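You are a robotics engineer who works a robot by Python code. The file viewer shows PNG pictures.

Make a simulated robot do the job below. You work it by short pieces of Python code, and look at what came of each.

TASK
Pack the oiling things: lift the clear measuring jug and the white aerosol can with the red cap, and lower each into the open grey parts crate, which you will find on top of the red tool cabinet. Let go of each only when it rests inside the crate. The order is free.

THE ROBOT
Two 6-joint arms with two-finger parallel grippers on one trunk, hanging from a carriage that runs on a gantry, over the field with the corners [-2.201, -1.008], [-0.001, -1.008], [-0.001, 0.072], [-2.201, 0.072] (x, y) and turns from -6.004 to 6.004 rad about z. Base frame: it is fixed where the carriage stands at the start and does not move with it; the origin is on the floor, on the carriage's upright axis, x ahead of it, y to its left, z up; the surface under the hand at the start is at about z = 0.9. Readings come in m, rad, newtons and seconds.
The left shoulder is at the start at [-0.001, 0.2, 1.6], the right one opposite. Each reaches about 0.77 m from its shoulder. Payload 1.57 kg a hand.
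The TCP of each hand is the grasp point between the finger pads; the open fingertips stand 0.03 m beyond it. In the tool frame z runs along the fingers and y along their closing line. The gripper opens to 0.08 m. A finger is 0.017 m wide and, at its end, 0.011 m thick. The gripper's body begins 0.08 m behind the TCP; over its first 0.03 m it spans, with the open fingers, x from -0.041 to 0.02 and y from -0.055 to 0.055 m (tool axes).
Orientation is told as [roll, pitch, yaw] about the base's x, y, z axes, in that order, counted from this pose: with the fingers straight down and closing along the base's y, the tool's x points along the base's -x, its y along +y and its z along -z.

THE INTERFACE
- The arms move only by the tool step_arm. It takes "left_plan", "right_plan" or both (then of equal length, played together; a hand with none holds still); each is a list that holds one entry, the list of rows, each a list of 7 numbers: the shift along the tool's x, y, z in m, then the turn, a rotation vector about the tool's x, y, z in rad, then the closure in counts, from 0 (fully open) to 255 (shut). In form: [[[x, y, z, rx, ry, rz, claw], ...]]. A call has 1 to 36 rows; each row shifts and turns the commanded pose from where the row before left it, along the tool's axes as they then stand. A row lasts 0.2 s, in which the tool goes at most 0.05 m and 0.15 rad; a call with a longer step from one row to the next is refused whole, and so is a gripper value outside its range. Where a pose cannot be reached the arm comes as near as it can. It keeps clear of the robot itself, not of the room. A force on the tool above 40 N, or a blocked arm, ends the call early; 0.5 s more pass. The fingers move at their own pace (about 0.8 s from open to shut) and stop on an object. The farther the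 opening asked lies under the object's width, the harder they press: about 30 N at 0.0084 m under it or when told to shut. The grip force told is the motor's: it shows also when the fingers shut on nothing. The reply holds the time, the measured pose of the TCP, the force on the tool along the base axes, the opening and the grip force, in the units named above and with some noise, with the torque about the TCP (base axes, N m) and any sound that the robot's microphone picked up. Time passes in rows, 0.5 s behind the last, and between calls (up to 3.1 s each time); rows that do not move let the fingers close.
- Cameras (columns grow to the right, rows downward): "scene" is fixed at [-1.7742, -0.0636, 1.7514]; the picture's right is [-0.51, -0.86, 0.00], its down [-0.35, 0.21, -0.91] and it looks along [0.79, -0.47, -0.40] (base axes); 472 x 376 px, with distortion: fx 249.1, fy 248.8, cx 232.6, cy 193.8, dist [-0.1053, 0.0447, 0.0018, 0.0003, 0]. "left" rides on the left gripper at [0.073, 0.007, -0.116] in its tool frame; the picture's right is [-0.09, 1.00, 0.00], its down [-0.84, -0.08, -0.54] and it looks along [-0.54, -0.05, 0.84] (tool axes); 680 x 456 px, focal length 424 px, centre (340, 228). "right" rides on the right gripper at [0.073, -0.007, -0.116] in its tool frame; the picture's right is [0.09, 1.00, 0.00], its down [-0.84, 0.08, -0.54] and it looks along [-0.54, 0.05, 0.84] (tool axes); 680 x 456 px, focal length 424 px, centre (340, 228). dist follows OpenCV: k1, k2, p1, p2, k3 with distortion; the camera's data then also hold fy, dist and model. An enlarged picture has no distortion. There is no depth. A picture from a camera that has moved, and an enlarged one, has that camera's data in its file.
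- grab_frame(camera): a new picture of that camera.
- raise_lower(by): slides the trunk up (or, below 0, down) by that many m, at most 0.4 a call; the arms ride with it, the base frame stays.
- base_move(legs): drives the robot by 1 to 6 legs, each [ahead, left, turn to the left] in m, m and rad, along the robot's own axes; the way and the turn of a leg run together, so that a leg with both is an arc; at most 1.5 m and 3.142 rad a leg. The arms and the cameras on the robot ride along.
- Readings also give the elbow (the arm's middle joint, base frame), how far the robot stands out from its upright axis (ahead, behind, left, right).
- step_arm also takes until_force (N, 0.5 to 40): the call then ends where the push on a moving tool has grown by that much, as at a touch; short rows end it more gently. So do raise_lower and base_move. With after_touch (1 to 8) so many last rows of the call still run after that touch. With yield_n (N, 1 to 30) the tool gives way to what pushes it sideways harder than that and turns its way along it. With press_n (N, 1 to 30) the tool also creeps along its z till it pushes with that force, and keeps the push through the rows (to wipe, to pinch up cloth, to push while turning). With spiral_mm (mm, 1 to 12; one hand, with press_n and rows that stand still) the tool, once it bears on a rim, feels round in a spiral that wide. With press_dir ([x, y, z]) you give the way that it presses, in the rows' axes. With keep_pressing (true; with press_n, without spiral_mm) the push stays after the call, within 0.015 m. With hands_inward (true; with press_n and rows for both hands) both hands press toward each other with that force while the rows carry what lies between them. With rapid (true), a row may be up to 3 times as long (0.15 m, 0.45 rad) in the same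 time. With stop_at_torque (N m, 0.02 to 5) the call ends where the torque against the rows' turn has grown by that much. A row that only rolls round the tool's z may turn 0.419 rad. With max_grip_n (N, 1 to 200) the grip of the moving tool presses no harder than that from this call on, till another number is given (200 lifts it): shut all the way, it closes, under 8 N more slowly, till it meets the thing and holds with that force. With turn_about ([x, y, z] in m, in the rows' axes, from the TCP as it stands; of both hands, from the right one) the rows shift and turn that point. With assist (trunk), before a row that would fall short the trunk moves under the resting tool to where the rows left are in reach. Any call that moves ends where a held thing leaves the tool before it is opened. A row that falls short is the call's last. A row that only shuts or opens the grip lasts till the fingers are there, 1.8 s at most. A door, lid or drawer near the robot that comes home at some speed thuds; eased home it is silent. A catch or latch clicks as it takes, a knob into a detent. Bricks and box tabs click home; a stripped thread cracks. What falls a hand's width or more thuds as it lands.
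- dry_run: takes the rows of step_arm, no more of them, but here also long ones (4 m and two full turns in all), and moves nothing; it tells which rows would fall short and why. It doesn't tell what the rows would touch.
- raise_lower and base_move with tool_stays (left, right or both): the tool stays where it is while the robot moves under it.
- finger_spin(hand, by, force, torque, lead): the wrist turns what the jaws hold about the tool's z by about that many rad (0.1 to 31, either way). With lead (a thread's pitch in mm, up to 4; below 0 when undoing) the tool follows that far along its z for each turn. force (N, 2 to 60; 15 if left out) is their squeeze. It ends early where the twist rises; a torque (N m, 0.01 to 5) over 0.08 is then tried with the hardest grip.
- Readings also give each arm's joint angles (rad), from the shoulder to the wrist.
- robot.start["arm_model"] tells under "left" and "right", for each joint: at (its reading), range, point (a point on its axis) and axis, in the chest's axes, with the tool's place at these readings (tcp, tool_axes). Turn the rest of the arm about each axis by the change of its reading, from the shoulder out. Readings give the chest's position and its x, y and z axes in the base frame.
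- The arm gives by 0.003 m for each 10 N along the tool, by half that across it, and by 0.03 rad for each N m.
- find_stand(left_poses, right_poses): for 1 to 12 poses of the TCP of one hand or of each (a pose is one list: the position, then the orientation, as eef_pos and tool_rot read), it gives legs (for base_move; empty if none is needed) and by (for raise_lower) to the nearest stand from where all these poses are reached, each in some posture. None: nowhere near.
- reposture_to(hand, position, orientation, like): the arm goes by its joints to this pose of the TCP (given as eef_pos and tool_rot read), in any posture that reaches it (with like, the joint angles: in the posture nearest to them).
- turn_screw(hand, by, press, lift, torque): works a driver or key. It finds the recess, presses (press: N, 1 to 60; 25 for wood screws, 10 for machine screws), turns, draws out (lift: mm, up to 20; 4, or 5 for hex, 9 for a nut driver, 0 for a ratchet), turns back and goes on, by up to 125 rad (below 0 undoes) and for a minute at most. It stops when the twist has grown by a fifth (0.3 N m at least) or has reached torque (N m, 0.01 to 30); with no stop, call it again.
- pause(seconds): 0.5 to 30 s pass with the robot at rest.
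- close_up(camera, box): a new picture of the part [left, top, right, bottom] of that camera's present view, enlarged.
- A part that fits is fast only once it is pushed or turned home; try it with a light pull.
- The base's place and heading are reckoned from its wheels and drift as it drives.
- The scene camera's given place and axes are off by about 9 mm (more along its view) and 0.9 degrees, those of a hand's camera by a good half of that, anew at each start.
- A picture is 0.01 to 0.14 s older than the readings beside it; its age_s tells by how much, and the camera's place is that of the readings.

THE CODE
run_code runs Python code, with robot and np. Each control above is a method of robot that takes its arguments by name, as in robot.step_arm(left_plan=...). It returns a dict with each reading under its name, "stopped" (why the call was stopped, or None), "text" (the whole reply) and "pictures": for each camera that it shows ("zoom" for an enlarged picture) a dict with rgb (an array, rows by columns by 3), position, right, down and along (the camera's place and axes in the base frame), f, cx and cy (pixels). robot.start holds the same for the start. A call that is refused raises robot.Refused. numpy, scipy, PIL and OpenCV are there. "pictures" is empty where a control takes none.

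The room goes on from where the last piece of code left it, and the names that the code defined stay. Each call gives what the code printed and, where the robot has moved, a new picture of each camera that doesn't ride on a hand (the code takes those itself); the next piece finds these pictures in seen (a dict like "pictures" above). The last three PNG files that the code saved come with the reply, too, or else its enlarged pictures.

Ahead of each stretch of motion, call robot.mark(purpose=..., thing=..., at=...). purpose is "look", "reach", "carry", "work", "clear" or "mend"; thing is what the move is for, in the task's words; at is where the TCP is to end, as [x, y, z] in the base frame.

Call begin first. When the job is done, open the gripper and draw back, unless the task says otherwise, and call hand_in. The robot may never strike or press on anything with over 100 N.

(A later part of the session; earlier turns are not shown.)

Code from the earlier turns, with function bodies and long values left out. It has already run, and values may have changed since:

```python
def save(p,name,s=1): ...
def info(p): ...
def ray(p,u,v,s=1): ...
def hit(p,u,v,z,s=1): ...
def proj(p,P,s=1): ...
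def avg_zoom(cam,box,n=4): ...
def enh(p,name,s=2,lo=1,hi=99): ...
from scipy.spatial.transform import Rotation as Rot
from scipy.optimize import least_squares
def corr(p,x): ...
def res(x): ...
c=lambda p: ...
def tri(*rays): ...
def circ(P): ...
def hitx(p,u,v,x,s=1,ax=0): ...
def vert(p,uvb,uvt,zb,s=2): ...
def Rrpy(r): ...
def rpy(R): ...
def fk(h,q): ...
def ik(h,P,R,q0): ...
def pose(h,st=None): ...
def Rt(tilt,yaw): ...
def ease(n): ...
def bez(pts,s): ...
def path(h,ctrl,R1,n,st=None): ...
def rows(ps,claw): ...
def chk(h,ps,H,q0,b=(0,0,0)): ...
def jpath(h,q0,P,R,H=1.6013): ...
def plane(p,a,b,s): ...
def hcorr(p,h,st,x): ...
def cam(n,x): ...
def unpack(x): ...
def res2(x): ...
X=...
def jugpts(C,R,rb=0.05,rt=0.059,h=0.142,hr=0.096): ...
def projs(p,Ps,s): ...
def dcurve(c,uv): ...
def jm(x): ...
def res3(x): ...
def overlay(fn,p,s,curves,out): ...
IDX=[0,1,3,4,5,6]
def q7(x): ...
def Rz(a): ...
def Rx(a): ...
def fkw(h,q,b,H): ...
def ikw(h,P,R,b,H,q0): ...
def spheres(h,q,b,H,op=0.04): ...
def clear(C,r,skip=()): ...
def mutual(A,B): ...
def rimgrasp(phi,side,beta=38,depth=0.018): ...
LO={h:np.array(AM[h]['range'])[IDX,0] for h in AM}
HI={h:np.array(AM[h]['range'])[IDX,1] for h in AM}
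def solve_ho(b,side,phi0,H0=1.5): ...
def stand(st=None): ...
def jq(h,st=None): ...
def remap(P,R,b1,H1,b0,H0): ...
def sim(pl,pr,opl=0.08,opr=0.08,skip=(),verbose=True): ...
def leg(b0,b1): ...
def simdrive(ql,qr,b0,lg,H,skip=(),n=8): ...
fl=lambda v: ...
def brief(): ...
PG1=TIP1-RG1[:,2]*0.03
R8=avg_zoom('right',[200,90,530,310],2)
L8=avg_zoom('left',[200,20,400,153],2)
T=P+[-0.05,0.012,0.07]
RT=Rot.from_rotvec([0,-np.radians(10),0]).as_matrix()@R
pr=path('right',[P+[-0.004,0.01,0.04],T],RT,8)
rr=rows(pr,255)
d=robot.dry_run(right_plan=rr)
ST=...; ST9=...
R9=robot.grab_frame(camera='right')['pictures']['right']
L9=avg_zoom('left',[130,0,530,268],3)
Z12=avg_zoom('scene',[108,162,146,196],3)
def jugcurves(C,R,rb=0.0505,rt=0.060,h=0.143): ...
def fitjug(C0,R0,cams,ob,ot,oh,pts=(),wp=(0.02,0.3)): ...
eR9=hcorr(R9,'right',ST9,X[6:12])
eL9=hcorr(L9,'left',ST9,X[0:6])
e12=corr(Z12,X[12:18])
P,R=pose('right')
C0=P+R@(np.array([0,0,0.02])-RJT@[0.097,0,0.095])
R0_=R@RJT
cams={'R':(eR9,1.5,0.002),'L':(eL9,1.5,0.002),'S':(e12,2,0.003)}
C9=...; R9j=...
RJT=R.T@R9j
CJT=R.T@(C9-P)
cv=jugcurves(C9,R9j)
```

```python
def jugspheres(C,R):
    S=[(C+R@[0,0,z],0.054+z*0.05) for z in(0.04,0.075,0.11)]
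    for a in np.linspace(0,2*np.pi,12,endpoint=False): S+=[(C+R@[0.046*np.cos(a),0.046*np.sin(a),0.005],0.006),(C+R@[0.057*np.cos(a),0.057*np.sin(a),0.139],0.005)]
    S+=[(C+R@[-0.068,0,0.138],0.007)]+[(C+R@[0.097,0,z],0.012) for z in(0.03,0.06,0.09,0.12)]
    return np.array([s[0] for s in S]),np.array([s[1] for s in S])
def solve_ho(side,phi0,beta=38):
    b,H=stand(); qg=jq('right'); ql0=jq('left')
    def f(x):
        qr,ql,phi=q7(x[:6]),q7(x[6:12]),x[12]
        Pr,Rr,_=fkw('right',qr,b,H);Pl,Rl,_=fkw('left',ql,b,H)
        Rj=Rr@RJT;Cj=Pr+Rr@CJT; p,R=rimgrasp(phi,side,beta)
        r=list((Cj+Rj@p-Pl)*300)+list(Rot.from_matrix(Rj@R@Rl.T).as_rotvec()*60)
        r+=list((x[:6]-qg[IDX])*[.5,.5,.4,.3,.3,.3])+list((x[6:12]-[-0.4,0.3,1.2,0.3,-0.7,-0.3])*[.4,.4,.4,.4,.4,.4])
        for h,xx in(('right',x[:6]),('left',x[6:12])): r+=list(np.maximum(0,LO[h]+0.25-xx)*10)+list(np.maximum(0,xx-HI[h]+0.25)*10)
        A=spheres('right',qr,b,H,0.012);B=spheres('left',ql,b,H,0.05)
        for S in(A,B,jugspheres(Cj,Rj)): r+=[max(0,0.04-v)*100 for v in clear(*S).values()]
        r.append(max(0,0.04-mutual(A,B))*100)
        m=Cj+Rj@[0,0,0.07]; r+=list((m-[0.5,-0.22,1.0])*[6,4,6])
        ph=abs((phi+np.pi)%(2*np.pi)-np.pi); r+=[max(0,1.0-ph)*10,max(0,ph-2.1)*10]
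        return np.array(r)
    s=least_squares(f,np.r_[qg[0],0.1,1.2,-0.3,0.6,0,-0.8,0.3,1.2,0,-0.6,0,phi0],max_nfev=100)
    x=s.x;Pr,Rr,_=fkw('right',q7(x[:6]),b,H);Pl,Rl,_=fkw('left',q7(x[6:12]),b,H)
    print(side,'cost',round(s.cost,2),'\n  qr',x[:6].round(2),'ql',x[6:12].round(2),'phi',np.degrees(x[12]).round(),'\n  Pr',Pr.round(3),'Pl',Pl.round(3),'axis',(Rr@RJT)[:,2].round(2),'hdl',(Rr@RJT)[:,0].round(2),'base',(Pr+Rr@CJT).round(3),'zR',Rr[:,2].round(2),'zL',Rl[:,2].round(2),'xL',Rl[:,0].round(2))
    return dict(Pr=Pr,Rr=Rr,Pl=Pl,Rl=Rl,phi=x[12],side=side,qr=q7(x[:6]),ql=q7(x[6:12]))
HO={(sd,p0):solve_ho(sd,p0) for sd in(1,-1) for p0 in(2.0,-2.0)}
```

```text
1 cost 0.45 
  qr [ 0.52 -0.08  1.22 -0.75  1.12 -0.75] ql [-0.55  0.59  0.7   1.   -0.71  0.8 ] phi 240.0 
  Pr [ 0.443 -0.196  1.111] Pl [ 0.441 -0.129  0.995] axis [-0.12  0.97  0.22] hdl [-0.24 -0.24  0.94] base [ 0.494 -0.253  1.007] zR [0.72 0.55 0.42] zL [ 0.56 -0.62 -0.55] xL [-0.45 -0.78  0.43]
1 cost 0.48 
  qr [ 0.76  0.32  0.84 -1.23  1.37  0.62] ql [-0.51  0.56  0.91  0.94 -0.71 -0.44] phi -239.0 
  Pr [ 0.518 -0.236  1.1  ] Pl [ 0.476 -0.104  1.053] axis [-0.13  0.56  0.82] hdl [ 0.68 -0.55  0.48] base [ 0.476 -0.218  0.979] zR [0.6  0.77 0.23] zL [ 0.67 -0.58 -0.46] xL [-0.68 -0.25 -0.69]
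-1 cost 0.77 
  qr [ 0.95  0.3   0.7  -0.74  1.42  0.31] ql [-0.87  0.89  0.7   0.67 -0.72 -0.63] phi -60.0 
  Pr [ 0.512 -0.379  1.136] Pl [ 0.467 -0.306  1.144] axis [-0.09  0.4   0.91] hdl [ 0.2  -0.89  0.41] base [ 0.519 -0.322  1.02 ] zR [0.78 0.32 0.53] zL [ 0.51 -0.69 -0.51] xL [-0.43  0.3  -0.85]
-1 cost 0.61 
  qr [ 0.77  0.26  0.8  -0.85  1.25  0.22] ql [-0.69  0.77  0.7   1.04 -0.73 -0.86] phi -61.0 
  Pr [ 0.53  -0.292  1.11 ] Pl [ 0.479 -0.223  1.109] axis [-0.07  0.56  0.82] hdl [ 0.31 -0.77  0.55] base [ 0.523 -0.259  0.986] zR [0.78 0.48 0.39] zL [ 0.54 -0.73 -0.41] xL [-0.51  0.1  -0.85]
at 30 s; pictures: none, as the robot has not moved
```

```python
ho=HO[1,-2.0]; b,H=stand(); aJ=(ho['Rr']@RJT)[:,2]
PLpre=ho['Pl']+aJ*0.055-ho['Rl'][:,2]*0.025
qlp,e=ikw('left',PLpre,ho['Rl'],b,H,ho['ql']); print(PLpre,qlp,e)
def jrows(h,q1,n,bump=(0,0,0)):
    b,H=stand(); q0=jq(h); P0,R0=pose(h); Pf,Rf,_=fkw(h,q0,b,H); out=[(P0,R0)]
    for e in ease(n):
        P,R,_=fkw(h,q0+(q1-q0)*e,b,H); out.append((P+(P0-Pf)*(1-e)+np.array(bump)*np.sin(np.pi*e),Rot.from_rotvec(Rot.from_matrix(R0@Rf.T).as_rotvec()*(1-e)).as_matrix()@R))
    return out
N=20
pr=jrows('right',ho['qr'],N); pl=jrows('left',qlp,N)
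ql,qr=jq('left'),jq('right')
for (Pl,Rl),(Pr,Rr) in zip(pl,pr):
    ql,el=ikw('left',Pl,Rl,b,H,ql);qr,er=ikw('right',Pr,Rr,b,H,qr)
    A=spheres('left',ql,b,H,0.055);B=spheres('right',qr,b,H,0.012);J=jugspheres(Pr+Rr@CJT,Rr@RJT)
    mn=lambda S:(lambda c:(min(c,key=c.get),round(float(min(c.values())),3)))(clear(*S))
    print(Pr.round(3),qr[IDX].round(2),round(er,4),'L',mn(A),'R',mn(B),'J',mn(J),'LR',round(mutual(A,B),3),'LJ',round(mutual(A,J),3), ql[IDX][4].round(2))
```

```text
[ 0.4519 -0.059   1.1091] [-0.4092  0.4238  0.      1.358   0.8026 -0.9599 -0.2183] 0.0070739152177309505
[ 0.57  -0.291  1.002] [ 0.45  0.22  1.47  0.11 -0.9   0.07] 0.0 L ('scale', 0.055) R ('bench', 0.072) J ('wall', 0.028) LR 0.171 LJ 0.106 -0.85
[ 0.576 -0.299  1.005] [ 0.45  0.22  1.46  0.09 -0.86  0.08] 0.0 L ('scale', 0.057) R ('bench', 0.076) J ('wall', 0.021) LR 0.176 LJ 0.116 -0.85
[ 0.584 -0.311  1.01 ] [ 0.46  0.23  1.44  0.05 -0.8   0.09] 0.0 L ('scale', 0.059) R ('wall', 0.075) J ('wall', 0.011) LR 0.183 LJ 0.129 -0.85
[ 0.592 -0.325  1.016] [ 0.47  0.23  1.42 -0.   -0.71  0.12] 0.0 L ('scale', 0.062) R ('wall', 0.064) J ('wall', -0.001) LR 0.192 LJ 0.145 -0.86
[ 0.602 -0.34   1.026] [ 0.49  0.24  1.39 -0.06 -0.62  0.14] 0.0 L ('scale', 0.066) R ('wall', 0.054) J ('wall', -0.013) LR 0.203 LJ 0.162 -0.86
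[ 0.611 -0.356  1.038] [ 0.5   0.24  1.36 -0.13 -0.5   0.17] 0.0 L ('scale', 0.07) R ('wall', 0.043) J ('wall', -0.024) LR 0.206 LJ 0.181 -0.87
[ 0.62  -0.369  1.052] [ 0.52  0.25  1.33 -0.21 -0.37  0.2 ] 0.0 L ('scale', 0.075) R ('wall', 0.034) J ('wall', -0.036) LR 0.206 LJ 0.198 -0.87
[ 0.627 -0.379  1.068] [ 0.54  0.25  1.29 -0.3  -0.23  0.24] 0.0 L ('scale', 0.081) R ('wall', 0.027) J ('wall', -0.045) LR 0.206 LJ 0.211 -0.88
[ 0.631 -0.383  1.085] [ 0.56  0.26  1.25 -0.42 -0.08  0.31] 0.0 L ('scale', 0.087) R ('wall', 0.021) J ('wall', -0.05) LR 0.208 LJ 0.22 -0.89
[ 0.634 -0.382  1.101] [ 0.58  0.26  1.2  -0.41  0.07  0.25] 0.0 L ('scale', 0.094) R ('wall', 0.019) J ('wall', -0.05) LR 0.211 LJ 0.222 -0.89
[ 0.633 -0.374  1.115] [ 0.6   0.27  1.16 -0.54  0.23  0.33] 0.0 L ('scale', 0.101) R ('wall', 0.02) J ('wall', -0.045) LR 0.215 LJ 0.217 -0.9
[ 0.629 -0.361  1.124] [ 0.63  0.28  1.11 -0.64  0.39  0.37] 0.0 L ('scale', 0.108) R ('wall', 0.025) J ('wall', -0.033) LR 0.219 LJ 0.203 -0.91
[ 0.623 -0.343  1.13 ] [ 0.65  0.28  1.07 -0.74  0.55  0.41] 0.0 L ('gcol', 0.115) R ('wall', 0.031) J ('wall', -0.016) LR 0.207 LJ 0.18 -0.92
[ 0.612 -0.324  1.131] [ 0.67  0.29  1.03 -0.83  0.7   0.45] 0.0 L ('gcol', 0.114) R ('wall', 0.041) J ('wall', 0.006) LR 0.193 LJ 0.149 -0.93
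[ 0.6   -0.305  1.129] [ 0.69  0.3   0.99 -0.91  0.84  0.48] 0.0 L ('gcol', 0.114) R ('wall', 0.054) J ('wall', 0.03) LR 0.181 LJ 0.112 -0.93
[ 0.585 -0.287  1.125] [ 0.71  0.3   0.95 -0.99  0.97  0.52] 0.0 L ('gcol', 0.113) R ('wall', 0.069) J ('wall', 0.057) LR 0.17 LJ 0.073 -0.94
[ 0.569 -0.271  1.119] [ 0.72  0.31  0.92 -1.06  1.08  0.55] 0.0 L ('gcol', 0.113) R ('bench', 0.083) J ('bench', 0.066) LR 0.163 LJ 0.041 -0.95
[ 0.553 -0.258  1.113] [ 0.74  0.31  0.89 -1.11  1.18  0.57] 0.0 L ('gcol', 0.112) R ('bench', 0.078) J ('bench', 0.06) LR 0.157 LJ 0.024 -0.95
[ 0.539 -0.248  1.107] [ 0.75  0.32  0.87 -1.16  1.27  0.59] 0.0 L ('gcol', 0.112) R ('bench', 0.074) J ('bench', 0.054) LR 0.137 LJ 0.012 -0.95
[ 0.527 -0.241  1.103] [ 0.76  0.32  0.85 -1.2   1.33  0.61] 0.0 L ('gcol', 0.112) R ('bench', 0.07) J ('bench', 0.05) LR 0.122 LJ 0.006 -0.96
[ 0.518 -0.236  1.1  ] [ 0.76  0.32  0.84 -1.23  1.37  0.62] 0.0 L ('gcol', 0.112) R ('bench', 0.068) J ('bench', 0.047) LR 0.113 LJ 0.005 -0.96
at 30 s; pictures: none, as the robot has not moved
```

```python
PLpre=ho['Pl']-ho['Rl'][:,2]*0.095+aJ*0.003
qlp,e=ikw('left',PLpre,ho['Rl'],b,H,ho['ql']); print(PLpre,qlp,e)
mn=lambda S,skip=():(lambda c:(min(c,key=c.get),round(float(min(c.values())),3)))(clear(*S,skip))
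def sim2(pl,pr,hold='right',opl=0.055,opr=0.012):
    b,H=stand(); ql,qr=jq('left'),jq('right')
    for (Pl,Rl),(Pr,Rr) in zip(pl,pr):
        ql,el=ikw('left',Pl,Rl,b,H,ql);qr,er=ikw('right',Pr,Rr,b,H,qr)
        A=spheres('left',ql,b,H,opl);B=spheres('right',qr,b,H,opr)
        J=jugspheres(Pr+Rr@CJT,Rr@RJT) if hold=='right' else jugspheres(Pl+Rl@CJL,Rl@RJL)
        print('qr',qr[IDX].round(2),round(er,4),'ql',ql[IDX].round(2),round(el,4),'L',mn(A),'R',mn(B),'J',mn(J),'LR',round(mutual(A,B),3),'xJ',round(mutual(A if hold=='right' else B,J),3))
    return ql,qr
N=18
pr=path('right',[[0.535,-0.285,1.05],ho['Pr']],ho['Rr'],N); pl=path('left',[PLpre],ho['Rl'],N)
sim2(pl,pr)
RRr=rows(pr,255);RRl=rows(pl,80)
print(robot.dry_run(left_plan=RRl,right_plan=RRr)['text'])
```

```text
[ 0.4115 -0.0473  1.0986] [-0.3856  0.263   0.      1.5379  0.8117 -0.9599 -0.2223] 0.01364205068991662
qr [ 0.45  0.22  1.47  0.11 -0.9   0.07] 0.0 ql [-0.34  0.24  1.27  1.06 -0.85 -1.26] 0.0 L ('scale', 0.055) R ('bench', 0.072) J ('wall', 0.028) LR 0.171 xJ 0.106
qr [ 0.45  0.2   1.49  0.14 -0.88  0.03] 0.0 ql [-0.34  0.24  1.28  1.05 -0.85 -1.24] 0.0 L ('scale', 0.057) R ('bench', 0.075) J ('wall', 0.032) LR 0.173 xJ 0.103
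qr [ 0.47  0.18  1.51  0.18 -0.84 -0.03] 0.0 ql [-0.34  0.24  1.29  1.04 -0.85 -1.2 ] 0.0 L ('scale', 0.06) R ('bench', 0.079) J ('bench', 0.033) LR 0.176 xJ 0.099
qr [ 0.48  0.15  1.54  0.25 -0.8  -0.13] 0.0 ql [-0.35  0.24  1.31  1.03 -0.86 -1.15] 0.0 L ('scale', 0.063) R ('can', 0.078) J ('bench', 0.033) LR 0.179 xJ 0.095
qr [ 0.5   0.11  1.56  0.34 -0.74 -0.25] 0.0 ql [-0.35  0.24  1.32  1.01 -0.87 -1.09] 0.0 L ('scale', 0.067) R ('can', 0.075) J ('bench', 0.034) LR 0.175 xJ 0.091
qr [ 0.53  0.08  1.57  0.47 -0.68 -0.42] 0.0 ql [-0.35  0.24  1.34  0.99 -0.88 -1.02] 0.0 L ('scale', 0.073) R ('can', 0.073) J ('bench', 0.034) LR 0.171 xJ 0.089
qr [ 0.56  0.05  1.57  0.66 -0.64 -0.65] 0.0 ql [-0.35  0.24  1.37  0.97 -0.89 -0.94] 0.0 L ('scale', 0.079) R ('can', 0.072) J ('bench', 0.035) LR 0.168 xJ 0.088
qr [ 0.6   0.04  1.55  0.88 -0.62 -0.91] 0.0 ql [-0.35  0.25  1.39  0.94 -0.91 -0.87] 0.0 L ('scale', 0.085) R ('can', 0.071) J ('bench', 0.035) LR 0.165 xJ 0.085
qr [ 0.63  0.03  1.52  1.12 -0.64 -1.2 ] 0.0 ql [-0.35  0.25  1.41  0.92 -0.93 -0.78] 0.0 L ('scale', 0.092) R ('bench', 0.069) J ('bench', 0.036) LR 0.163 xJ 0.081
qr [ 0.67  0.03  1.47  1.34 -0.69 -1.47] 0.0 ql [-0.36  0.25  1.43  0.9  -0.94 -0.7 ] 0.0 L ('scale', 0.1) R ('bench', 0.065) J ('bench', 0.038) LR 0.163 xJ 0.074
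qr [ 0.7   0.04  1.41  1.51 -0.77 -1.7 ] 0.0 ql [-0.36  0.26  1.45  0.88 -0.96 -0.62] 0.0001 L ('scale', 0.108) R ('bench', 0.062) J ('bench', 0.039) LR 0.163 xJ 0.06
qr [ 0.72  0.07  1.34  1.64 -0.86 -1.89] 0.0 ql [-0.36  0.26  1.47  0.87 -0.96 -0.55] 0.0024 L ('scale', 0.113) R ('bench', 0.061) J ('bench', 0.041) LR 0.163 xJ 0.043
qr [ 0.74  0.1   1.26  1.74 -0.96 -2.04] 0.0003 ql [-0.37  0.26  1.49  0.85 -0.96 -0.48] 0.0047 L ('scale', 0.119) R ('bench', 0.06) J ('bench', 0.042) LR 0.163 xJ 0.028
qr [ 0.72  0.1   1.26  1.79 -0.96 -2.13] 0.012 ql [-0.37  0.26  1.5   0.84 -0.96 -0.41] 0.0068 L ('scale', 0.124) R ('bench', 0.064) J ('bench', 0.043) LR 0.154 xJ 0.019
qr [ 0.69  0.09  1.27  1.83 -0.96 -2.2 ] 0.0227 ql [-0.38  0.26  1.51  0.83 -0.96 -0.36] 0.0087 L ('scale', 0.129) R ('bench', 0.068) J ('bench', 0.045) LR 0.146 xJ 0.016
qr [ 0.67  0.09  1.28  1.85 -0.96 -2.25] 0.0321 ql [-0.38  0.26  1.52  0.83 -0.96 -0.31] 0.0104 L ('gcol', 0.132) R ('bench', 0.073) J ('bench', 0.046) LR 0.139 xJ 0.019
qr [ 0.66  0.09  1.29  1.87 -0.96 -2.29] 0.0398 ql [-0.38  0.26  1.53  0.82 -0.96 -0.27] 0.0118 L ('gcol', 0.133) R ('bench', 0.078) J ('bench', 0.046) LR 0.133 xJ 0.021
qr [ 0.64  0.08  1.3   1.88 -0.96 -2.32] 0.0457 ql [-0.38  0.26  1.53  0.81 -0.96 -0.24] 0.0129 L ('gcol', 0.133) R ('can', 0.078) J ('bench', 0.046) LR 0.129 xJ 0.019
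qr [ 0.64  0.08  1.3   1.89 -0.96 -2.34] 0.0497 ql [-0.39  0.26  1.54  0.81 -0.96 -0.22] 0.0136 L ('gcol', 0.134) R ('can', 0.078) J ('bench', 0.047) LR 0.126 xJ 0.018
left hand would fall short: row 12, 14, 16 (row 12: joint 5 at its end (1 is at the shoulder); short by 0.007 m and 0.052 rad; another posture of the arm reaches the last pose; with assist the robot looks for a place from which the rows are in reach)
right hand would fall short: row 13, 14, 15, 16 (row 13: joint 5 at its end (1 is at the shoulder); short by 0.007 m and 0.105 rad; another posture of the arm reaches the last pose; with assist the robot looks for a place from which the rows are in reach)
at 30 s; pictures: scene
```

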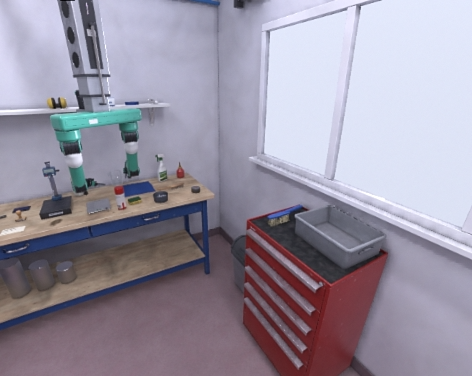

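```python
def solve_ho(side,phi0,beta=40,j5=1.6):
    b,H=stand(); qg=jq('right'); ql0=jq('left')
    def f(x):
        qr,ql,phi,qp=q7(x[:6]),q7(x[6:12]),x[12],q7(x[13:19])
        Pr,Rr,_=fkw('right',qr,b,H);Pl,Rl,_=fkw('left',ql,b,H);Pp,Rp,_=fkw('left',qp,b,H)
        Rj=Rr@RJT;Cj=Pr+Rr@CJT; p,R=rimgrasp(phi,side,beta)
        r=list((Cj+Rj@p-Pl)*300)+list(Rot.from_matrix(Rj@R@Rl.T).as_rotvec()*60)
        r+=list((Pp-Pl+Rl[:,2]*0.095)*300)+list(Rot.from_matrix(Rp@Rl.T).as_rotvec()*30)
        r+=list((x[:6]-qg[IDX])*[.5,.5,.4,.2,.3,.2])+list((x[6:12]-[-0.4,0.3,1.2,0.6,-0.7,-0.5])*[.4,.4,.4,.3,.4,.3])
        for h,xx,m in(('right',x[:6],0.12),('left',x[6:12],0.15),('left',x[13:],0.1)): r+=list(np.maximum(0,LO[h]+m-xx)*30)+list(np.maximum(0,xx-HI[h]+m)*30)
        r.append(max(0,x[4]+0.4)*10)
        A=spheres('right',qr,b,H,0.012);B=spheres('left',ql,b,H,0.05)
        for S in(A,B,jugspheres(Cj,Rj)): r+=[max(0,0.04-v)*100 for v in clear(*S).values()]
        r.append(max(0,0.04-mutual(A,B))*100)
        m=Cj+Rj@[0,0,0.07]; r+=list((m-[0.5,-0.2,1.0])*[6,3,6])
        ph=abs((phi+np.pi)%(2*np.pi)-np.pi); r+=[max(0,1.0-ph)*10,max(0,ph-2.1)*10]
        return np.array(r)
    s=least_squares(f,np.r_[qg[0],0.1,1.3,j5,-0.8,-1.8,-0.5,0.5,0.9,0.9,-0.7,-0.4,phi0,-0.4,0.3,1.3,0.8,-0.8,-0.3],max_nfev=150)
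    x=s.x;Pr,Rr,_=fkw('right',q7(x[:6]),b,H);Pl,Rl,_=fkw('left',q7(x[6:12]),b,H)
    print(side,'cost',round(s.cost,2),'\n  qr',x[:6].round(2),'ql',x[6:12].round(2),'qp',x[13:].round(2),'phi',np.degrees(x[12]).round(),'\n  Pr',Pr.round(3),'Pl',Pl.round(3),'axis',(Rr@RJT)[:,2].round(2),'hdl',(Rr@RJT)[:,0].round(2),'base',(Pr+Rr@CJT).round(3),'zR',Rr[:,2].round(2),'zL',Rl[:,2].round(2),'xL',Rl[:,0].round(2))
    return dict(Pr=Pr,Rr=Rr,Pl=Pl,Rl=Rl,phi=x[12],side=side,qr=q7(x[:6]),ql=q7(x[6:12]),beta=beta)
HO={(sd,p0):solve_ho(sd,p0) for sd in(1,-1) for p0 in(2.0,-2.0,-1.2)}
```

```text
1 cost 6.65 
  qr [ 0.34  0.26  1.74  1.68 -0.88 -2.39] ql [-0.22  0.54  1.13  1.57 -0.77 -0.82] qp [-0.06  0.28  1.52  1.49 -0.89 -0.66] phi 134.0 
  Pr [ 0.514 -0.087  1.31 ] Pl [0.508 0.028 1.212] axis [-0.48  0.73  0.49] hdl [ 0.26 -0.41  0.87] base [ 0.543 -0.098  1.185] zR [0.47 0.82 0.34] zL [ 0.84 -0.53  0.07] xL [-0.29 -0.57 -0.77]
1 cost 1.35 
  qr [-0.04 -0.53  2.37  0.84 -0.84 -2.88] ql [-0.68 -0.18  1.29  2.41 -0.57  0.31] qp [-0.32 -0.43  1.47  2.06 -0.86  0.54] phi -122.0 
  Pr [ 0.268 -0.062  1.132] Pl [ 0.257 -0.115  1.009] axis [-0.47  0.67 -0.58] hdl [-0.25  0.53  0.81] base [ 0.347 -0.159  1.1  ] zR [ 0.43  0.85 -0.31] zL [ 0.81 -0.58 -0.01] xL [-0.18 -0.27  0.95]
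1 cost 1.35 
  qr [-0.04 -0.53  2.37  0.84 -0.84 -2.88] ql [-0.68 -0.18  1.29  2.41 -0.57  0.31] qp [-0.32 -0.43  1.47  2.06 -0.86  0.54] phi -122.0 
  Pr [ 0.268 -0.062  1.132] Pl [ 0.257 -0.115  1.009] axis [-0.47  0.67 -0.58] hdl [-0.25  0.53  0.81] base [ 0.347 -0.159  1.1  ] zR [ 0.43  0.85 -0.31] zL [ 0.81 -0.58 -0.01] xL [-0.18 -0.27  0.95]
-1 cost 7.68 
  qr [ 0.07  0.1   1.76  1.05 -0.87 -2.9 ] ql [-0.19  0.6   0.6   1.78 -0.8   0.4 ] qp [-0.02  0.23  1.26  1.49 -0.9   0.8 ] phi 401.0 
  Pr [0.451 0.001 1.146] Pl [0.489 0.038 1.076] axis [-0.48  0.77 -0.42] hdl [-0.19  0.38  0.91] base [ 0.525 -0.091  1.093] zR [ 0.44  0.88 -0.18] zL [ 0.85 -0.52 -0.11] xL [-0.29 -0.63  0.72]
-1 cost 1.04 
  qr [ 0.12  0.48  0.99  1.46 -0.85 -2.51] ql [-0.2   0.39  0.92  1.81 -0.71 -0.95] qp [-0.    0.11  1.36  1.59 -0.87 -0.7 ] phi -57.0 
  Pr [0.541 0.024 1.107] Pl [0.464 0.045 1.08 ] axis [-0.42  0.84  0.35] hdl [ 0.6  -0.03  0.8 ] base [ 0.53  -0.033  0.991] zR [ 0.39  0.91 -0.15] zL [ 0.9  -0.44 -0.05] xL [-0.38 -0.73 -0.57]
-1 cost 1.04 
  qr [ 0.12  0.48  1.    1.46 -0.85 -2.51] ql [-0.2   0.39  0.92  1.8  -0.7  -0.95] qp [-0.    0.11  1.37  1.59 -0.87 -0.69] phi -57.0 
  Pr [0.541 0.024 1.107] Pl [0.464 0.045 1.08 ] axis [-0.42  0.84  0.35] hdl [ 0.6  -0.03  0.8 ] base [ 0.53  -0.032  0.991] zR [ 0.39  0.91 -0.15] zL [ 0.9  -0.44 -0.05] xL [-0.38 -0.73 -0.57]
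at 30 s; pictures: none, as the robot has not moved
```

```python
def solve_ho(side,phi0,beta=40):
    b,H=stand(); qg=jq('right'); ql0=jq('left')
    def f(x):
        qr,ql,phi,qp=q7(x[:6]),q7(x[6:12]),x[12],q7(x[13:19])
        Pr,Rr,_=fkw('right',qr,b,H);Pl,Rl,_=fkw('left',ql,b,H);Pp,Rp,_=fkw('left',qp,b,H)
        Rj=Rr@RJT;Cj=Pr+Rr@CJT; p,R=rimgrasp(phi,side,beta)
        r=list((Cj+Rj@p-Pl)*300)+list(Rot.from_matrix(Rj@R@Rl.T).as_rotvec()*60)
        r+=list((Pp-Pl+Rl[:,2]*0.095)*300)+list(Rot.from_matrix(Rp@Rl.T).as_rotvec()*30)
        r+=list((x[:6]-qg[IDX])*[.5,.5,.4,.3,.3,.3])+list((x[6:12]-[-0.4,0.3,1.2,0.6,-0.7,-0.5])*[.4,.4,.4,.3,.4,.3])
        for h,xx,m in(('right',x[:6],0.2),('left',x[6:12],0.15),('left',x[13:],0.1)): r+=list(np.maximum(0,LO[h]+m-xx)*30)+list(np.maximum(0,xx-HI[h]+m)*30)
        A=spheres('right',qr,b,H,0.012);B=spheres('left',ql,b,H,0.05)
        for S in(A,B,jugspheres(Cj,Rj)): r+=[max(0,0.04-v)*100 for v in clear(*S).values()]
        r.append(max(0,0.04-mutual(A,B))*100)
        m=Cj+Rj@[0,0,0.07]; r+=list((m-[0.5,-0.2,1.0])*[6,3,6])
        r+=[max(0,1.0-phi)*30,max(0,phi-2.05)*30]
        return np.array(r)
    s=least_squares(f,np.r_[ho['qr'][IDX],ho['ql'][IDX],phi0,-0.4,0.3,1.3,0.8,-0.8,-0.3],max_nfev=150)
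    x=s.x;Pr,Rr,_=fkw('right',q7(x[:6]),b,H);Pl,Rl,_=fkw('left',q7(x[6:12]),b,H)
    print(side,'cost',round(s.cost,2),'\n  qr',x[:6].round(2),'ql',x[6:12].round(2),'qp',x[13:].round(2),'phi',np.degrees(x[12]).round(),'\n  Pr',Pr.round(3),'Pl',Pl.round(3),'axis',(Rr@RJT)[:,2].round(2),'hdl',(Rr@RJT)[:,0].round(2),'base',(Pr+Rr@CJT).round(3),'zR',Rr[:,2].round(2),'zL',Rl[:,2].round(2),'xL',Rl[:,0].round(2))
    return dict(Pr=Pr,Rr=Rr,Pl=Pl,Rl=Rl,phi=x[12],side=side,qr=q7(x[:6]),ql=q7(x[6:12]),beta=beta)
ho=solve_ho(1,2.0)
PLpre=ho['Pl']-ho['Rl'][:,2]*0.095
def wristpath(q1,n,ctrl,lag=0.4):
    b,H=stand(); q0=jq('right'); P0,R0=pose('right'); Pf,Rf,_=fkw('right',q0,b,H)
    mid=CJT+RJT@[0,0,0.07]; M0=Pf+Rf@mid; P1,R1,_=fkw('right',q1,b,H); M1=P1+R1@mid; out=[(P0,R0)]; q=q0.copy()
    for e in ease(n):
        e=min(e,1); g=np.clip((e-lag)/(1-lag),0,1); g=g*g*(3-2*g)*0.5+0.5*g*g
        q[5]=q0[5]+(q1[5]-q0[5])*e; k=max(0,1-e/lag)
        q[4]=q0[4]*k+q1[4]*g; q[6]=q0[6]+(q1[6]-q0[6])*e
        M=bez([M0,(M0+M1)/2+ctrl,M1],e)
        def f(x):
            qq=q.copy();qq[[0,1,3]]=x;P,R,_=fkw('right',qq,b,H);return P+R@mid-M
        q[[0,1,3]]=least_squares(f,q[[0,1,3]]).x
        P,R,_=fkw('right',q,b,H); out.append((P+(P0-Pf)*(1-e),Rot.from_rotvec(Rot.from_matrix(R0@Rf.T).as_rotvec()*(1-e)).as_matrix()@R))
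    return out
N=22
pr=wristpath(ho['qr'],N,np.array([0.0,-0.02,0.02])); pl=path('left',[PLpre],ho['Rl'],N)
sim2(pl,pr)
RRr=rows(pr,255);RRl=rows(pl,80)
print(robot.dry_run(left_plan=RRl,right_plan=RRr)['text'])
```

```text
1 cost 0.46 
  qr [ 0.67  0.35  0.88 -1.3   1.38  0.6 ] ql [-0.45  0.44  0.96  1.25 -0.6  -0.71] qp [-0.29  0.15  1.53  1.03 -0.86 -0.43] phi 117.0 
  Pr [ 0.517 -0.192  1.108] Pl [ 0.466 -0.072  1.047] axis [-0.25  0.61  0.75] hdl [ 0.7  -0.42  0.57] base [ 0.482 -0.19   0.984] zR [0.49 0.85 0.18] zL [ 0.77 -0.55 -0.32] xL [-0.57 -0.38 -0.73]
qr [ 0.45  0.22  1.47  0.11 -0.9   0.07] 0.0 ql [-0.34  0.24  1.27  1.06 -0.85 -1.26] 0.0 L ('scale', 0.055) R ('bench', 0.072) J ('wall', 0.028) LR 0.171 xJ 0.106
qr [ 0.44  0.2   1.5   0.11 -0.86  0.08] 0.0 ql [-0.34  0.24  1.28  1.06 -0.85 -1.25] 0.0 L ('scale', 0.056) R ('bench', 0.074) J ('wall', 0.03) LR 0.17 xJ 0.105
qr [ 0.44  0.16  1.52  0.1  -0.81  0.09] 0.0 ql [-0.34  0.24  1.28  1.06 -0.85 -1.23] 0.0 L ('scale', 0.057) R ('bench', 0.077) J ('bench', 0.032) LR 0.168 xJ 0.103
qr [ 0.43  0.12  1.54  0.09 -0.74  0.11] 0.0 ql [-0.34  0.23  1.29  1.06 -0.85 -1.21] 0.0 L ('scale', 0.058) R ('can', 0.073) J ('bench', 0.032) LR 0.166 xJ 0.1
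qr [ 0.43  0.08  1.56  0.08 -0.65  0.13] 0.0 ql [-0.33  0.23  1.3   1.06 -0.85 -1.18] 0.0 L ('scale', 0.059) R ('can', 0.068) J ('bench', 0.032) LR 0.164 xJ 0.098
qr [ 0.42  0.04  1.57  0.06 -0.55  0.15] 0.0 ql [-0.33  0.23  1.31  1.07 -0.85 -1.14] 0.0 L ('scale', 0.061) R ('can', 0.065) J ('bench', 0.032) LR 0.164 xJ 0.095
qr [ 0.41  0.    1.56  0.04 -0.44  0.18] 0.0 ql [-0.33  0.22  1.32  1.07 -0.85 -1.1 ] 0.0 L ('scale', 0.063) R ('can', 0.064) J ('bench', 0.033) LR 0.16 xJ 0.092
qr [ 0.4  -0.03  1.55  0.02 -0.32  0.22] 0.0 ql [-0.33  0.22  1.34  1.07 -0.86 -1.06] 0.0 L ('scale', 0.065) R ('bench', 0.057) J ('bench', 0.034) LR 0.156 xJ 0.09
qr [ 0.39 -0.06  1.52 -0.01 -0.19  0.26] 0.0 ql [-0.32  0.21  1.35  1.07 -0.86 -1.02] 0.0 L ('scale', 0.068) R ('bench', 0.048) J ('bench', 0.035) LR 0.152 xJ 0.088
qr [ 0.39 -0.08  1.47 -0.11 -0.05  0.38] 0.0 ql [-0.32  0.21  1.37  1.07 -0.86 -0.97] 0.0 L ('scale', 0.07) R ('bench', 0.039) J ('bench', 0.036) LR 0.149 xJ 0.087
qr [ 0.38 -0.09  1.41  0.05  0.09  0.24] 0.0 ql [-0.31  0.2   1.38  1.07 -0.86 -0.92] 0.0 L ('scale', 0.074) R ('bench', 0.03) J ('bench', 0.038) LR 0.147 xJ 0.086
qr [ 0.38 -0.09  1.35 -0.05  0.24  0.31] 0.0 ql [-0.31  0.19  1.4   1.07 -0.86 -0.86] 0.0 L ('scale', 0.077) R ('bench', 0.024) J ('bench', 0.04) LR 0.146 xJ 0.087
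qr [ 0.4  -0.08  1.29 -0.15  0.38  0.35] 0.0 ql [-0.31  0.19  1.41  1.06 -0.86 -0.81] 0.0 L ('scale', 0.081) R ('bench', 0.019) J ('bench', 0.042) LR 0.146 xJ 0.086
qr [ 0.43 -0.06  1.22 -0.29  0.52  0.39] 0.0 ql [-0.31  0.18  1.43  1.06 -0.86 -0.76] 0.0 L ('scale', 0.084) R ('bench', 0.018) J ('bench', 0.044) LR 0.148 xJ 0.085
qr [ 0.48 -0.03  1.17 -0.45  0.66  0.42] 0.0 ql [-0.3   0.18  1.45  1.06 -0.86 -0.71] 0.0 L ('scale', 0.088) R ('bench', 0.021) J ('bench', 0.046) LR 0.151 xJ 0.079
qr [ 0.54  0.    1.12 -0.61  0.79  0.46] 0.0 ql [-0.3   0.17  1.46  1.05 -0.86 -0.66] 0.0 L ('scale', 0.092) R ('bench', 0.027) J ('bench', 0.047) LR 0.154 xJ 0.069
qr [ 0.59  0.05  1.09 -0.76  0.92  0.49] 0.0 ql [-0.3   0.17  1.48  1.05 -0.86 -0.61] 0.0 L ('scale', 0.095) R ('bench', 0.036) J ('bench', 0.048) LR 0.158 xJ 0.054
qr [ 0.63  0.09  1.06 -0.9   1.03  0.51] 0.0 ql [-0.3   0.16  1.49  1.05 -0.86 -0.57] 0.0 L ('scale', 0.099) R ('bench', 0.046) J ('bench', 0.048) LR 0.161 xJ 0.038
qr [ 0.66  0.15  1.03 -1.02  1.13  0.54] 0.0 ql [-0.29  0.16  1.5   1.04 -0.86 -0.53] 0.0 L ('scale', 0.102) R ('bench', 0.057) J ('bench', 0.047) LR 0.164 xJ 0.028
qr [ 0.67  0.2   1.   -1.13  1.21  0.56] 0.0 ql [-0.29  0.16  1.51  1.04 -0.86 -0.5 ] 0.0 L ('scale', 0.104) R ('bench', 0.068) J ('bench', 0.047) LR 0.163 xJ 0.023
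qr [ 0.68  0.26  0.96 -1.2   1.28  0.57] 0.0 ql [-0.29  0.15  1.52  1.04 -0.86 -0.47] 0.0 L ('scale', 0.107) R ('bench', 0.076) J ('bench', 0.047) LR 0.156 xJ 0.025
qr [ 0.67  0.31  0.92 -1.26  1.34  0.59] 0.0 ql [-0.29  0.15  1.53  1.03 -0.86 -0.45] 0.0 L ('scale', 0.108) R ('bench', 0.082) J ('bench', 0.047) LR 0.15 xJ 0.023
qr [ 0.67  0.35  0.88 -1.3   1.38  0.6 ] 0.0 ql [-0.29  0.15  1.53  1.03 -0.86 -0.43] 0.0 L ('scale', 0.11) R ('bench', 0.085) J ('bench', 0.047) LR 0.146 xJ 0.021
Traceback (most recent call last):
  File "code38", line 40, in <module>
    RRr=rows(pr,255);RRl=rows(pl,80)
  File "code9", line 27, in rows
    a=np.array(r); assert np.linalg.norm(a[:,:3],axis=1).max()<=0.05 and np.linalg.norm(a[:,3:6],axis=1).max()<=0.15,(np.linalg.norm(a[:,:3],axis=1).max(),np.linalg.norm(a[:,3:6],axis=1).max())
                          ^^^^^^^^^^^^^^^^^^^^^^^^^^^^^^^^^^^^^^^^^^^^^^^^^^^^^^^^^^^^^^^^^^^^^^^^^^^^^^^^^^^^^^^^^^
AssertionError: (np.float64(0.014325075880631269), np.float64(0.15040895662344206))
at 30 s; pictures: none, as the robot has not moved
```

```python
N=26
pr=wristpath(ho['qr'],N,np.array([0.0,-0.02,0.085])); pl=path('left',[PLpre],ho['Rl'],N)
sim2(pl,pr)
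RRr=rows(pr,255);RRl=rows(pl,80)
print(robot.dry_run(left_plan=RRl,right_plan=RRr)['text'])
```

```text
qr [ 0.45  0.22  1.47  0.11 -0.9   0.07] 0.0 ql [-0.34  0.24  1.27  1.06 -0.85 -1.26] 0.0 L ('scale', 0.055) R ('bench', 0.072) J ('wall', 0.028) LR 0.171 xJ 0.106
qr [ 0.44  0.2   1.5   0.11 -0.87  0.08] 0.0 ql [-0.34  0.24  1.27  1.06 -0.85 -1.25] 0.0 L ('scale', 0.056) R ('bench', 0.076) J ('wall', 0.03) LR 0.17 xJ 0.105
qr [ 0.44  0.17  1.53  0.1  -0.83  0.09] 0.0 ql [-0.34  0.24  1.28  1.06 -0.85 -1.24] 0.0 L ('scale', 0.056) R ('can', 0.079) J ('wall', 0.032) LR 0.169 xJ 0.103
qr [ 0.44  0.13  1.56  0.09 -0.77  0.1 ] 0.0 ql [-0.34  0.24  1.29  1.06 -0.85 -1.22] 0.0 L ('scale', 0.057) R ('can', 0.074) J ('wall', 0.035) LR 0.167 xJ 0.101
qr [ 0.43  0.09  1.59  0.08 -0.71  0.12] 0.0 ql [-0.34  0.23  1.29  1.06 -0.85 -1.19] 0.0 L ('scale', 0.058) R ('can', 0.07) J ('wall', 0.038) LR 0.165 xJ 0.099
qr [ 0.42  0.06  1.61  0.07 -0.63  0.14] 0.0 ql [-0.33  0.23  1.3   1.06 -0.85 -1.17] 0.0 L ('scale', 0.059) R ('can', 0.066) J ('wall', 0.043) LR 0.164 xJ 0.096
qr [ 0.42  0.02  1.63  0.06 -0.54  0.16] 0.0 ql [-0.33  0.23  1.31  1.07 -0.85 -1.14] 0.0 L ('scale', 0.061) R ('can', 0.064) J ('wall', 0.047) LR 0.162 xJ 0.093
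qr [ 0.41 -0.02  1.63  0.05 -0.45  0.18] 0.0 ql [-0.33  0.22  1.32  1.07 -0.85 -1.11] 0.0 L ('scale', 0.062) R ('can', 0.064) J ('wall', 0.051) LR 0.162 xJ 0.091
qr [ 0.4  -0.05  1.63  0.03 -0.35  0.21] 0.0 ql [-0.33  0.22  1.33  1.07 -0.86 -1.07] 0.0 L ('scale', 0.064) R ('can', 0.064) J ('wall', 0.055) LR 0.16 xJ 0.088
qr [ 0.4  -0.07  1.61  0.01 -0.24  0.24] 0.0 ql [-0.32  0.21  1.34  1.07 -0.86 -1.03] 0.0 L ('scale', 0.066) R ('can', 0.064) J ('wall', 0.06) LR 0.157 xJ 0.085
qr [ 0.39 -0.09  1.59 -0.03 -0.13  0.29] 0.0 ql [-0.32  0.21  1.36  1.07 -0.86 -0.99] 0.0 L ('scale', 0.069) R ('bench', 0.064) J ('bench', 0.064) LR 0.154 xJ 0.082
qr [ 0.39 -0.11  1.55 -0.73 -0.01  1.  ] 0.0 ql [-0.32  0.2   1.37  1.07 -0.86 -0.95] 0.0 L ('scale', 0.071) R ('bench', 0.058) J ('bench', 0.067) LR 0.151 xJ 0.079
qr [ 0.38 -0.11  1.5   0.03  0.11  0.25] 0.0 ql [-0.31  0.2   1.38  1.07 -0.86 -0.91] 0.0 L ('scale', 0.074) R ('bench', 0.052) J ('bench', 0.07) LR 0.149 xJ 0.077
qr [ 0.38 -0.11  1.45 -0.04  0.24  0.31] 0.0 ql [-0.31  0.19  1.4   1.07 -0.86 -0.86] 0.0 L ('scale', 0.077) R ('bench', 0.047) J ('bench', 0.072) LR 0.147 xJ 0.077
qr [ 0.4  -0.1   1.39 -0.14  0.36  0.34] 0.0 ql [-0.31  0.19  1.41  1.06 -0.86 -0.82] 0.0 L ('scale', 0.08) R ('bench', 0.043) J ('bench', 0.074) LR 0.147 xJ 0.079
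qr [ 0.42 -0.09  1.34 -0.25  0.48  0.38] 0.0 ql [-0.31  0.18  1.43  1.06 -0.86 -0.77] 0.0 L ('scale', 0.083) R ('bench', 0.042) J ('bench', 0.075) LR 0.147 xJ 0.078
qr [ 0.46 -0.07  1.29 -0.37  0.6   0.41] 0.0 ql [-0.3   0.18  1.44  1.06 -0.86 -0.73] 0.0 L ('scale', 0.086) R ('bench', 0.042) J ('bench', 0.075) LR 0.149 xJ 0.078
qr [ 0.5  -0.04  1.24 -0.51  0.71  0.44] 0.0 ql [-0.3   0.17  1.45  1.06 -0.86 -0.69] 0.0 L ('scale', 0.089) R ('bench', 0.045) J ('bench', 0.073) LR 0.151 xJ 0.073
qr [ 0.55 -0.01  1.21 -0.64  0.82  0.46] 0.0 ql [-0.3   0.17  1.47  1.05 -0.86 -0.65] 0.0 L ('scale', 0.092) R ('bench', 0.049) J ('bench', 0.071) LR 0.154 xJ 0.066
qr [ 0.59  0.03  1.17 -0.77  0.92  0.49] 0.0 ql [-0.3   0.17  1.48  1.05 -0.86 -0.61] 0.0 L ('scale', 0.095) R ('bench', 0.055) J ('bench', 0.069) LR 0.157 xJ 0.054
qr [ 0.63  0.07  1.14 -0.89  1.02  0.51] 0.0 ql [-0.3   0.16  1.49  1.05 -0.86 -0.57] 0.0 L ('scale', 0.098) R ('bench', 0.062) J ('bench', 0.065) LR 0.16 xJ 0.038
qr [ 0.65  0.12  1.11 -1.    1.11  0.53] 0.0 ql [-0.29  0.16  1.5   1.04 -0.86 -0.54] 0.0 L ('scale', 0.101) R ('bench', 0.069) J ('bench', 0.061) LR 0.162 xJ 0.025
qr [ 0.67  0.16  1.07 -1.09  1.18  0.55] 0.0 ql [-0.29  0.16  1.51  1.04 -0.86 -0.51] 0.0 L ('scale', 0.103) R ('bench', 0.076) J ('bench', 0.057) LR 0.164 xJ 0.019
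qr [ 0.68  0.21  1.03 -1.16  1.25  0.56] 0.0 ql [-0.29  0.15  1.52  1.04 -0.86 -0.48] 0.0 L ('scale', 0.105) R ('bench', 0.081) J ('bench', 0.054) LR 0.159 xJ 0.019
qr [ 0.68  0.26  0.98 -1.22  1.3   0.58] 0.0 ql [-0.29  0.15  1.52  1.04 -0.86 -0.46] 0.0 L ('scale', 0.107) R ('bench', 0.084) J ('bench', 0.051) LR 0.153 xJ 0.023
qr [ 0.67  0.31  0.93 -1.27  1.35  0.59] 0.0 ql [-0.29  0.15  1.53  1.03 -0.86 -0.44] 0.0 L ('scale', 0.109) R ('bench', 0.085) J ('bench', 0.049) LR 0.149 xJ 0.022
qr [ 0.67  0.35  0.88 -1.3   1.38  0.6 ] 0.0 ql [-0.29  0.15  1.53  1.03 -0.86 -0.43] 0.0 L ('scale', 0.11) R ('bench', 0.085) J ('bench', 0.047) LR 0.146 xJ 0.021
right hand would fall short: row 12, 13, 14, 15, 16, 17, 18, 19, 20 (row 12: the arm can't take that pose from this posture; short by 0.004 m and 0.052 rad; another posture of the arm reaches the last pose; with assist the robot looks for a place from which the rows are in reach)
at 30 s; pictures: scene
```

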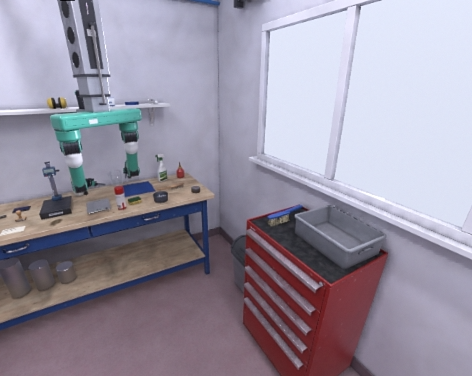

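```python
def simj(q1,n=8):
    b,H=stand(); q0=jq('right'); A=spheres('left',jq('left'),b,H,0.055)
    for s in np.linspace(0,1,n+1):
        q=q0+(q1-q0)*s; Pr,Rr,_=fkw('right',q,b,H); B=spheres('right',q,b,H,0.012); J=jugspheres(Pr+Rr@CJT,Rr@RJT)
        print(Pr.round(3),'R',mn(B),'J',{k:round(float(v),3) for k,v in clear(*J).items() if v<0.12},'LR',round(mutual(A,B),3),'xJ',round(mutual(A,J),3))
    return Pr,Rr
qh=q7([0.44,-0.17,1.42,-0.35,0.5,0.40]); Ph,Rh=simj(qh)
```

```text
[ 0.57  -0.292  1.003] R ('bench', 0.073) J {'wall': 0.028, 'bench': 0.033} LR 0.173 xJ 0.107
[ 0.573 -0.303  1.004] R ('bench', 0.076) J {'wall': 0.022, 'bench': 0.025} LR 0.176 xJ 0.119
[ 0.572 -0.312  1.009] R ('bench', 0.071) J {'wall': 0.021, 'bench': 0.022} LR 0.18 xJ 0.127
[ 0.568 -0.316  1.017] R ('bench', 0.06) J {'wall': 0.024, 'bench': 0.023} LR 0.183 xJ 0.129
[ 0.56  -0.315  1.027] R ('bench', 0.053) J {'wall': 0.031, 'bench': 0.028} LR 0.179 xJ 0.126
[ 0.548 -0.31   1.038] R ('bench', 0.047) J {'wall': 0.044, 'bench': 0.035} LR 0.17 xJ 0.116
[ 0.532 -0.301  1.05 ] R ('bench', 0.044) J {'wall': 0.065, 'bench': 0.046} LR 0.16 xJ 0.099
[ 0.511 -0.287  1.063] R ('bench', 0.042) J {'wall': 0.093, 'bench': 0.057} LR 0.149 xJ 0.077
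[ 0.487 -0.269  1.074] R ('bench', 0.042) J {'bench': 0.069} LR 0.14 xJ 0.051
at 30 s; pictures: none, as the robot has not moved
```

```python
qh=q7([0.48,-0.2,1.5,-0.4,0.5,0.42]); Ph,Rh=simj(qh)
robot.mark(purpose='mend',thing='clear measuring jug',at=fl(Ph))
ST=robot.reposture_to(hand='right',position=fl(Ph),orientation=fl(rpy(Rh)),like=fl(qh)); brief()
ok=ST['stopped'] is None and ST['right_grip_width']>0.007
if ok:
    N=13
    pr=path('right',[(Ph+ho['Pr'])/2+[0.03,-0.02,0.005],ho['Pr']],ho['Rr'],N); pl=path('left',[PLpre],ho['Rl'],N)
    sim2(pl,pr)
    RRr=rows(pr,255);RRl=rows(pl,80)
    print(robot.dry_run(left_plan=RRl,right_plan=RRr)['text'])
R10=robot.grab_frame(camera='right')['pictures']['right']; save(R10,'r10.png',1.5)
L10=robot.grab_frame(camera='left')['pictures']['left']; save(L10,'l10.png',1.5)
```

```text
[ 0.57  -0.292  1.003] R ('bench', 0.073) J {'wall': 0.028, 'bench': 0.033} LR 0.173 xJ 0.107
[ 0.573 -0.307  1.007] R ('bench', 0.079) J {'wall': 0.022, 'bench': 0.026} LR 0.178 xJ 0.122
[ 0.571 -0.318  1.014] R ('can', 0.073) J {'wall': 0.02, 'bench': 0.025} LR 0.184 xJ 0.131
[ 0.566 -0.325  1.025] R ('bench', 0.065) J {'wall': 0.023, 'bench': 0.029} LR 0.189 xJ 0.135
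[ 0.558 -0.326  1.038] R ('bench', 0.059) J {'wall': 0.031, 'bench': 0.036} LR 0.187 xJ 0.133
[ 0.545 -0.322  1.052] R ('bench', 0.056) J {'wall': 0.045, 'bench': 0.047} LR 0.181 xJ 0.124
[ 0.528 -0.313  1.067] R ('bench', 0.055) J {'wall': 0.066, 'bench': 0.059} LR 0.172 xJ 0.108
[ 0.507 -0.299  1.081] R ('bench', 0.056) J {'wall': 0.096, 'bench': 0.073} LR 0.162 xJ 0.087
[ 0.481 -0.281  1.095] R ('bench', 0.057) J {'bench': 0.086} LR 0.154 xJ 0.063
Traceback (most recent call last):
  File "code41", line 4, in <module>
    ST=robot.reposture_to(hand='right',position=fl(Ph),orientation=fl(rpy(Rh)),like=fl(qh)); brief()
Refused: it found no way there; nothing moved
at 30 s; pictures: scene
```

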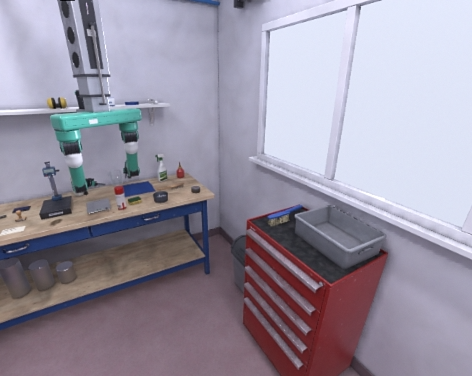

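```python
def wristpath2(q1,j6s,ctrl,j5a=-0.35,j5b=0.3):
    b,H=stand(); q0=jq('right'); P0,R0=pose('right'); Pf,Rf,_=fkw('right',q0,b,H)
    mid=CJT+RJT@[0,0,0.07]; M0=Pf+Rf@mid; P1,R1,_=fkw('right',q1,b,H); M1=P1+R1@mid; out=[(P0,R0)]; q=q0.copy(); qs=[]
    for j6 in j6s:
        e=(j6-q0[5])/(q1[5]-q0[5]); k=np.clip((j5a-j6)/(j5a-q0[5]),0,1); g=np.clip((j6-j5b)/(q1[5]-j5b),0,1); g=0.5*g+0.5*g*g
        q[5]=j6; q[4]=q0[4]*k+q1[4]*g; q[6]=q0[6]+(q1[6]-q0[6])*e
        M=bez([M0,(M0+M1)/2+ctrl,M1],e)
        def f(x):
            qq=q.copy();qq[[0,1,3]]=x;P,R,_=fkw('right',qq,b,H);return P+R@mid-M
        q[[0,1,3]]=least_squares(f,q[[0,1,3]]).x; qs.append(q.copy())
        P,R,_=fkw('right',q,b,H); out.append((P+(P0-Pf)*(1-e),Rot.from_rotvec(Rot.from_matrix(R0@Rf.T).as_rotvec()*k).as_matrix()@R))
    return out,qs
q0=jq('right'); Pf,Rf,_=fkw('right',q0,*stand()); print(pose('right')[0]-Pf,Rot.from_matrix(pose('right')[1]@Rf.T).as_rotvec())
for off in (0.0,0.035,0.07,0.1):
    j6s=np.r_[np.linspace(q0[5],-off-0.13,8)[1:],-off,-off+0.14,np.linspace(-off+0.14,0.45,4)[1:],np.linspace(0.45,ho['qr'][5],17)[1:]]
    pr,qs=wristpath2(ho['qr'],j6s,np.array([0,-0.02,0.085]))
    try: print(off,robot.dry_run(right_plan=rows(pr,255))['text'])
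    except AssertionError as e: print(off,e)
```

```text
[ 0.0001  0.0014 -0.0005] [-0.0002  0.0014 -0.0017]
0.0 right hand would fall short: row 9, 10 (row 9: the arm can't take that pose from this posture; short by 0.005 m and 0.07 rad; another posture of the arm reaches the last pose; with assist the robot looks for a place from which the rows are in reach)
0.035 right hand would fall short: row 9, 10, 11, 12, 16, 17, 28 (row 9: the arm can't take that pose from this posture; short by 0.005 m and 0.07 rad; another posture of the arm reaches the last pose; with assist the robot looks for a place from which the rows are in reach)
0.07 right hand would fall short: row 9, 10, 11, 12, 16, 17, 18, 28 (row 9: the arm can't take that pose from this posture; short by 0.004 m and 0.052 rad; another posture of the arm reaches the last pose; with assist the robot looks for a place from which the rows are in reach)
0.1 right hand would fall short: row 10, 11, 12, 16, 17, 27, 28 (row 10: the arm can't take that pose from this posture; short by 0.005 m and 0.07 rad; another posture of the arm reaches the last pose; with assist the robot looks for a place from which the rows are in reach)
at 30 s; pictures: scene
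```

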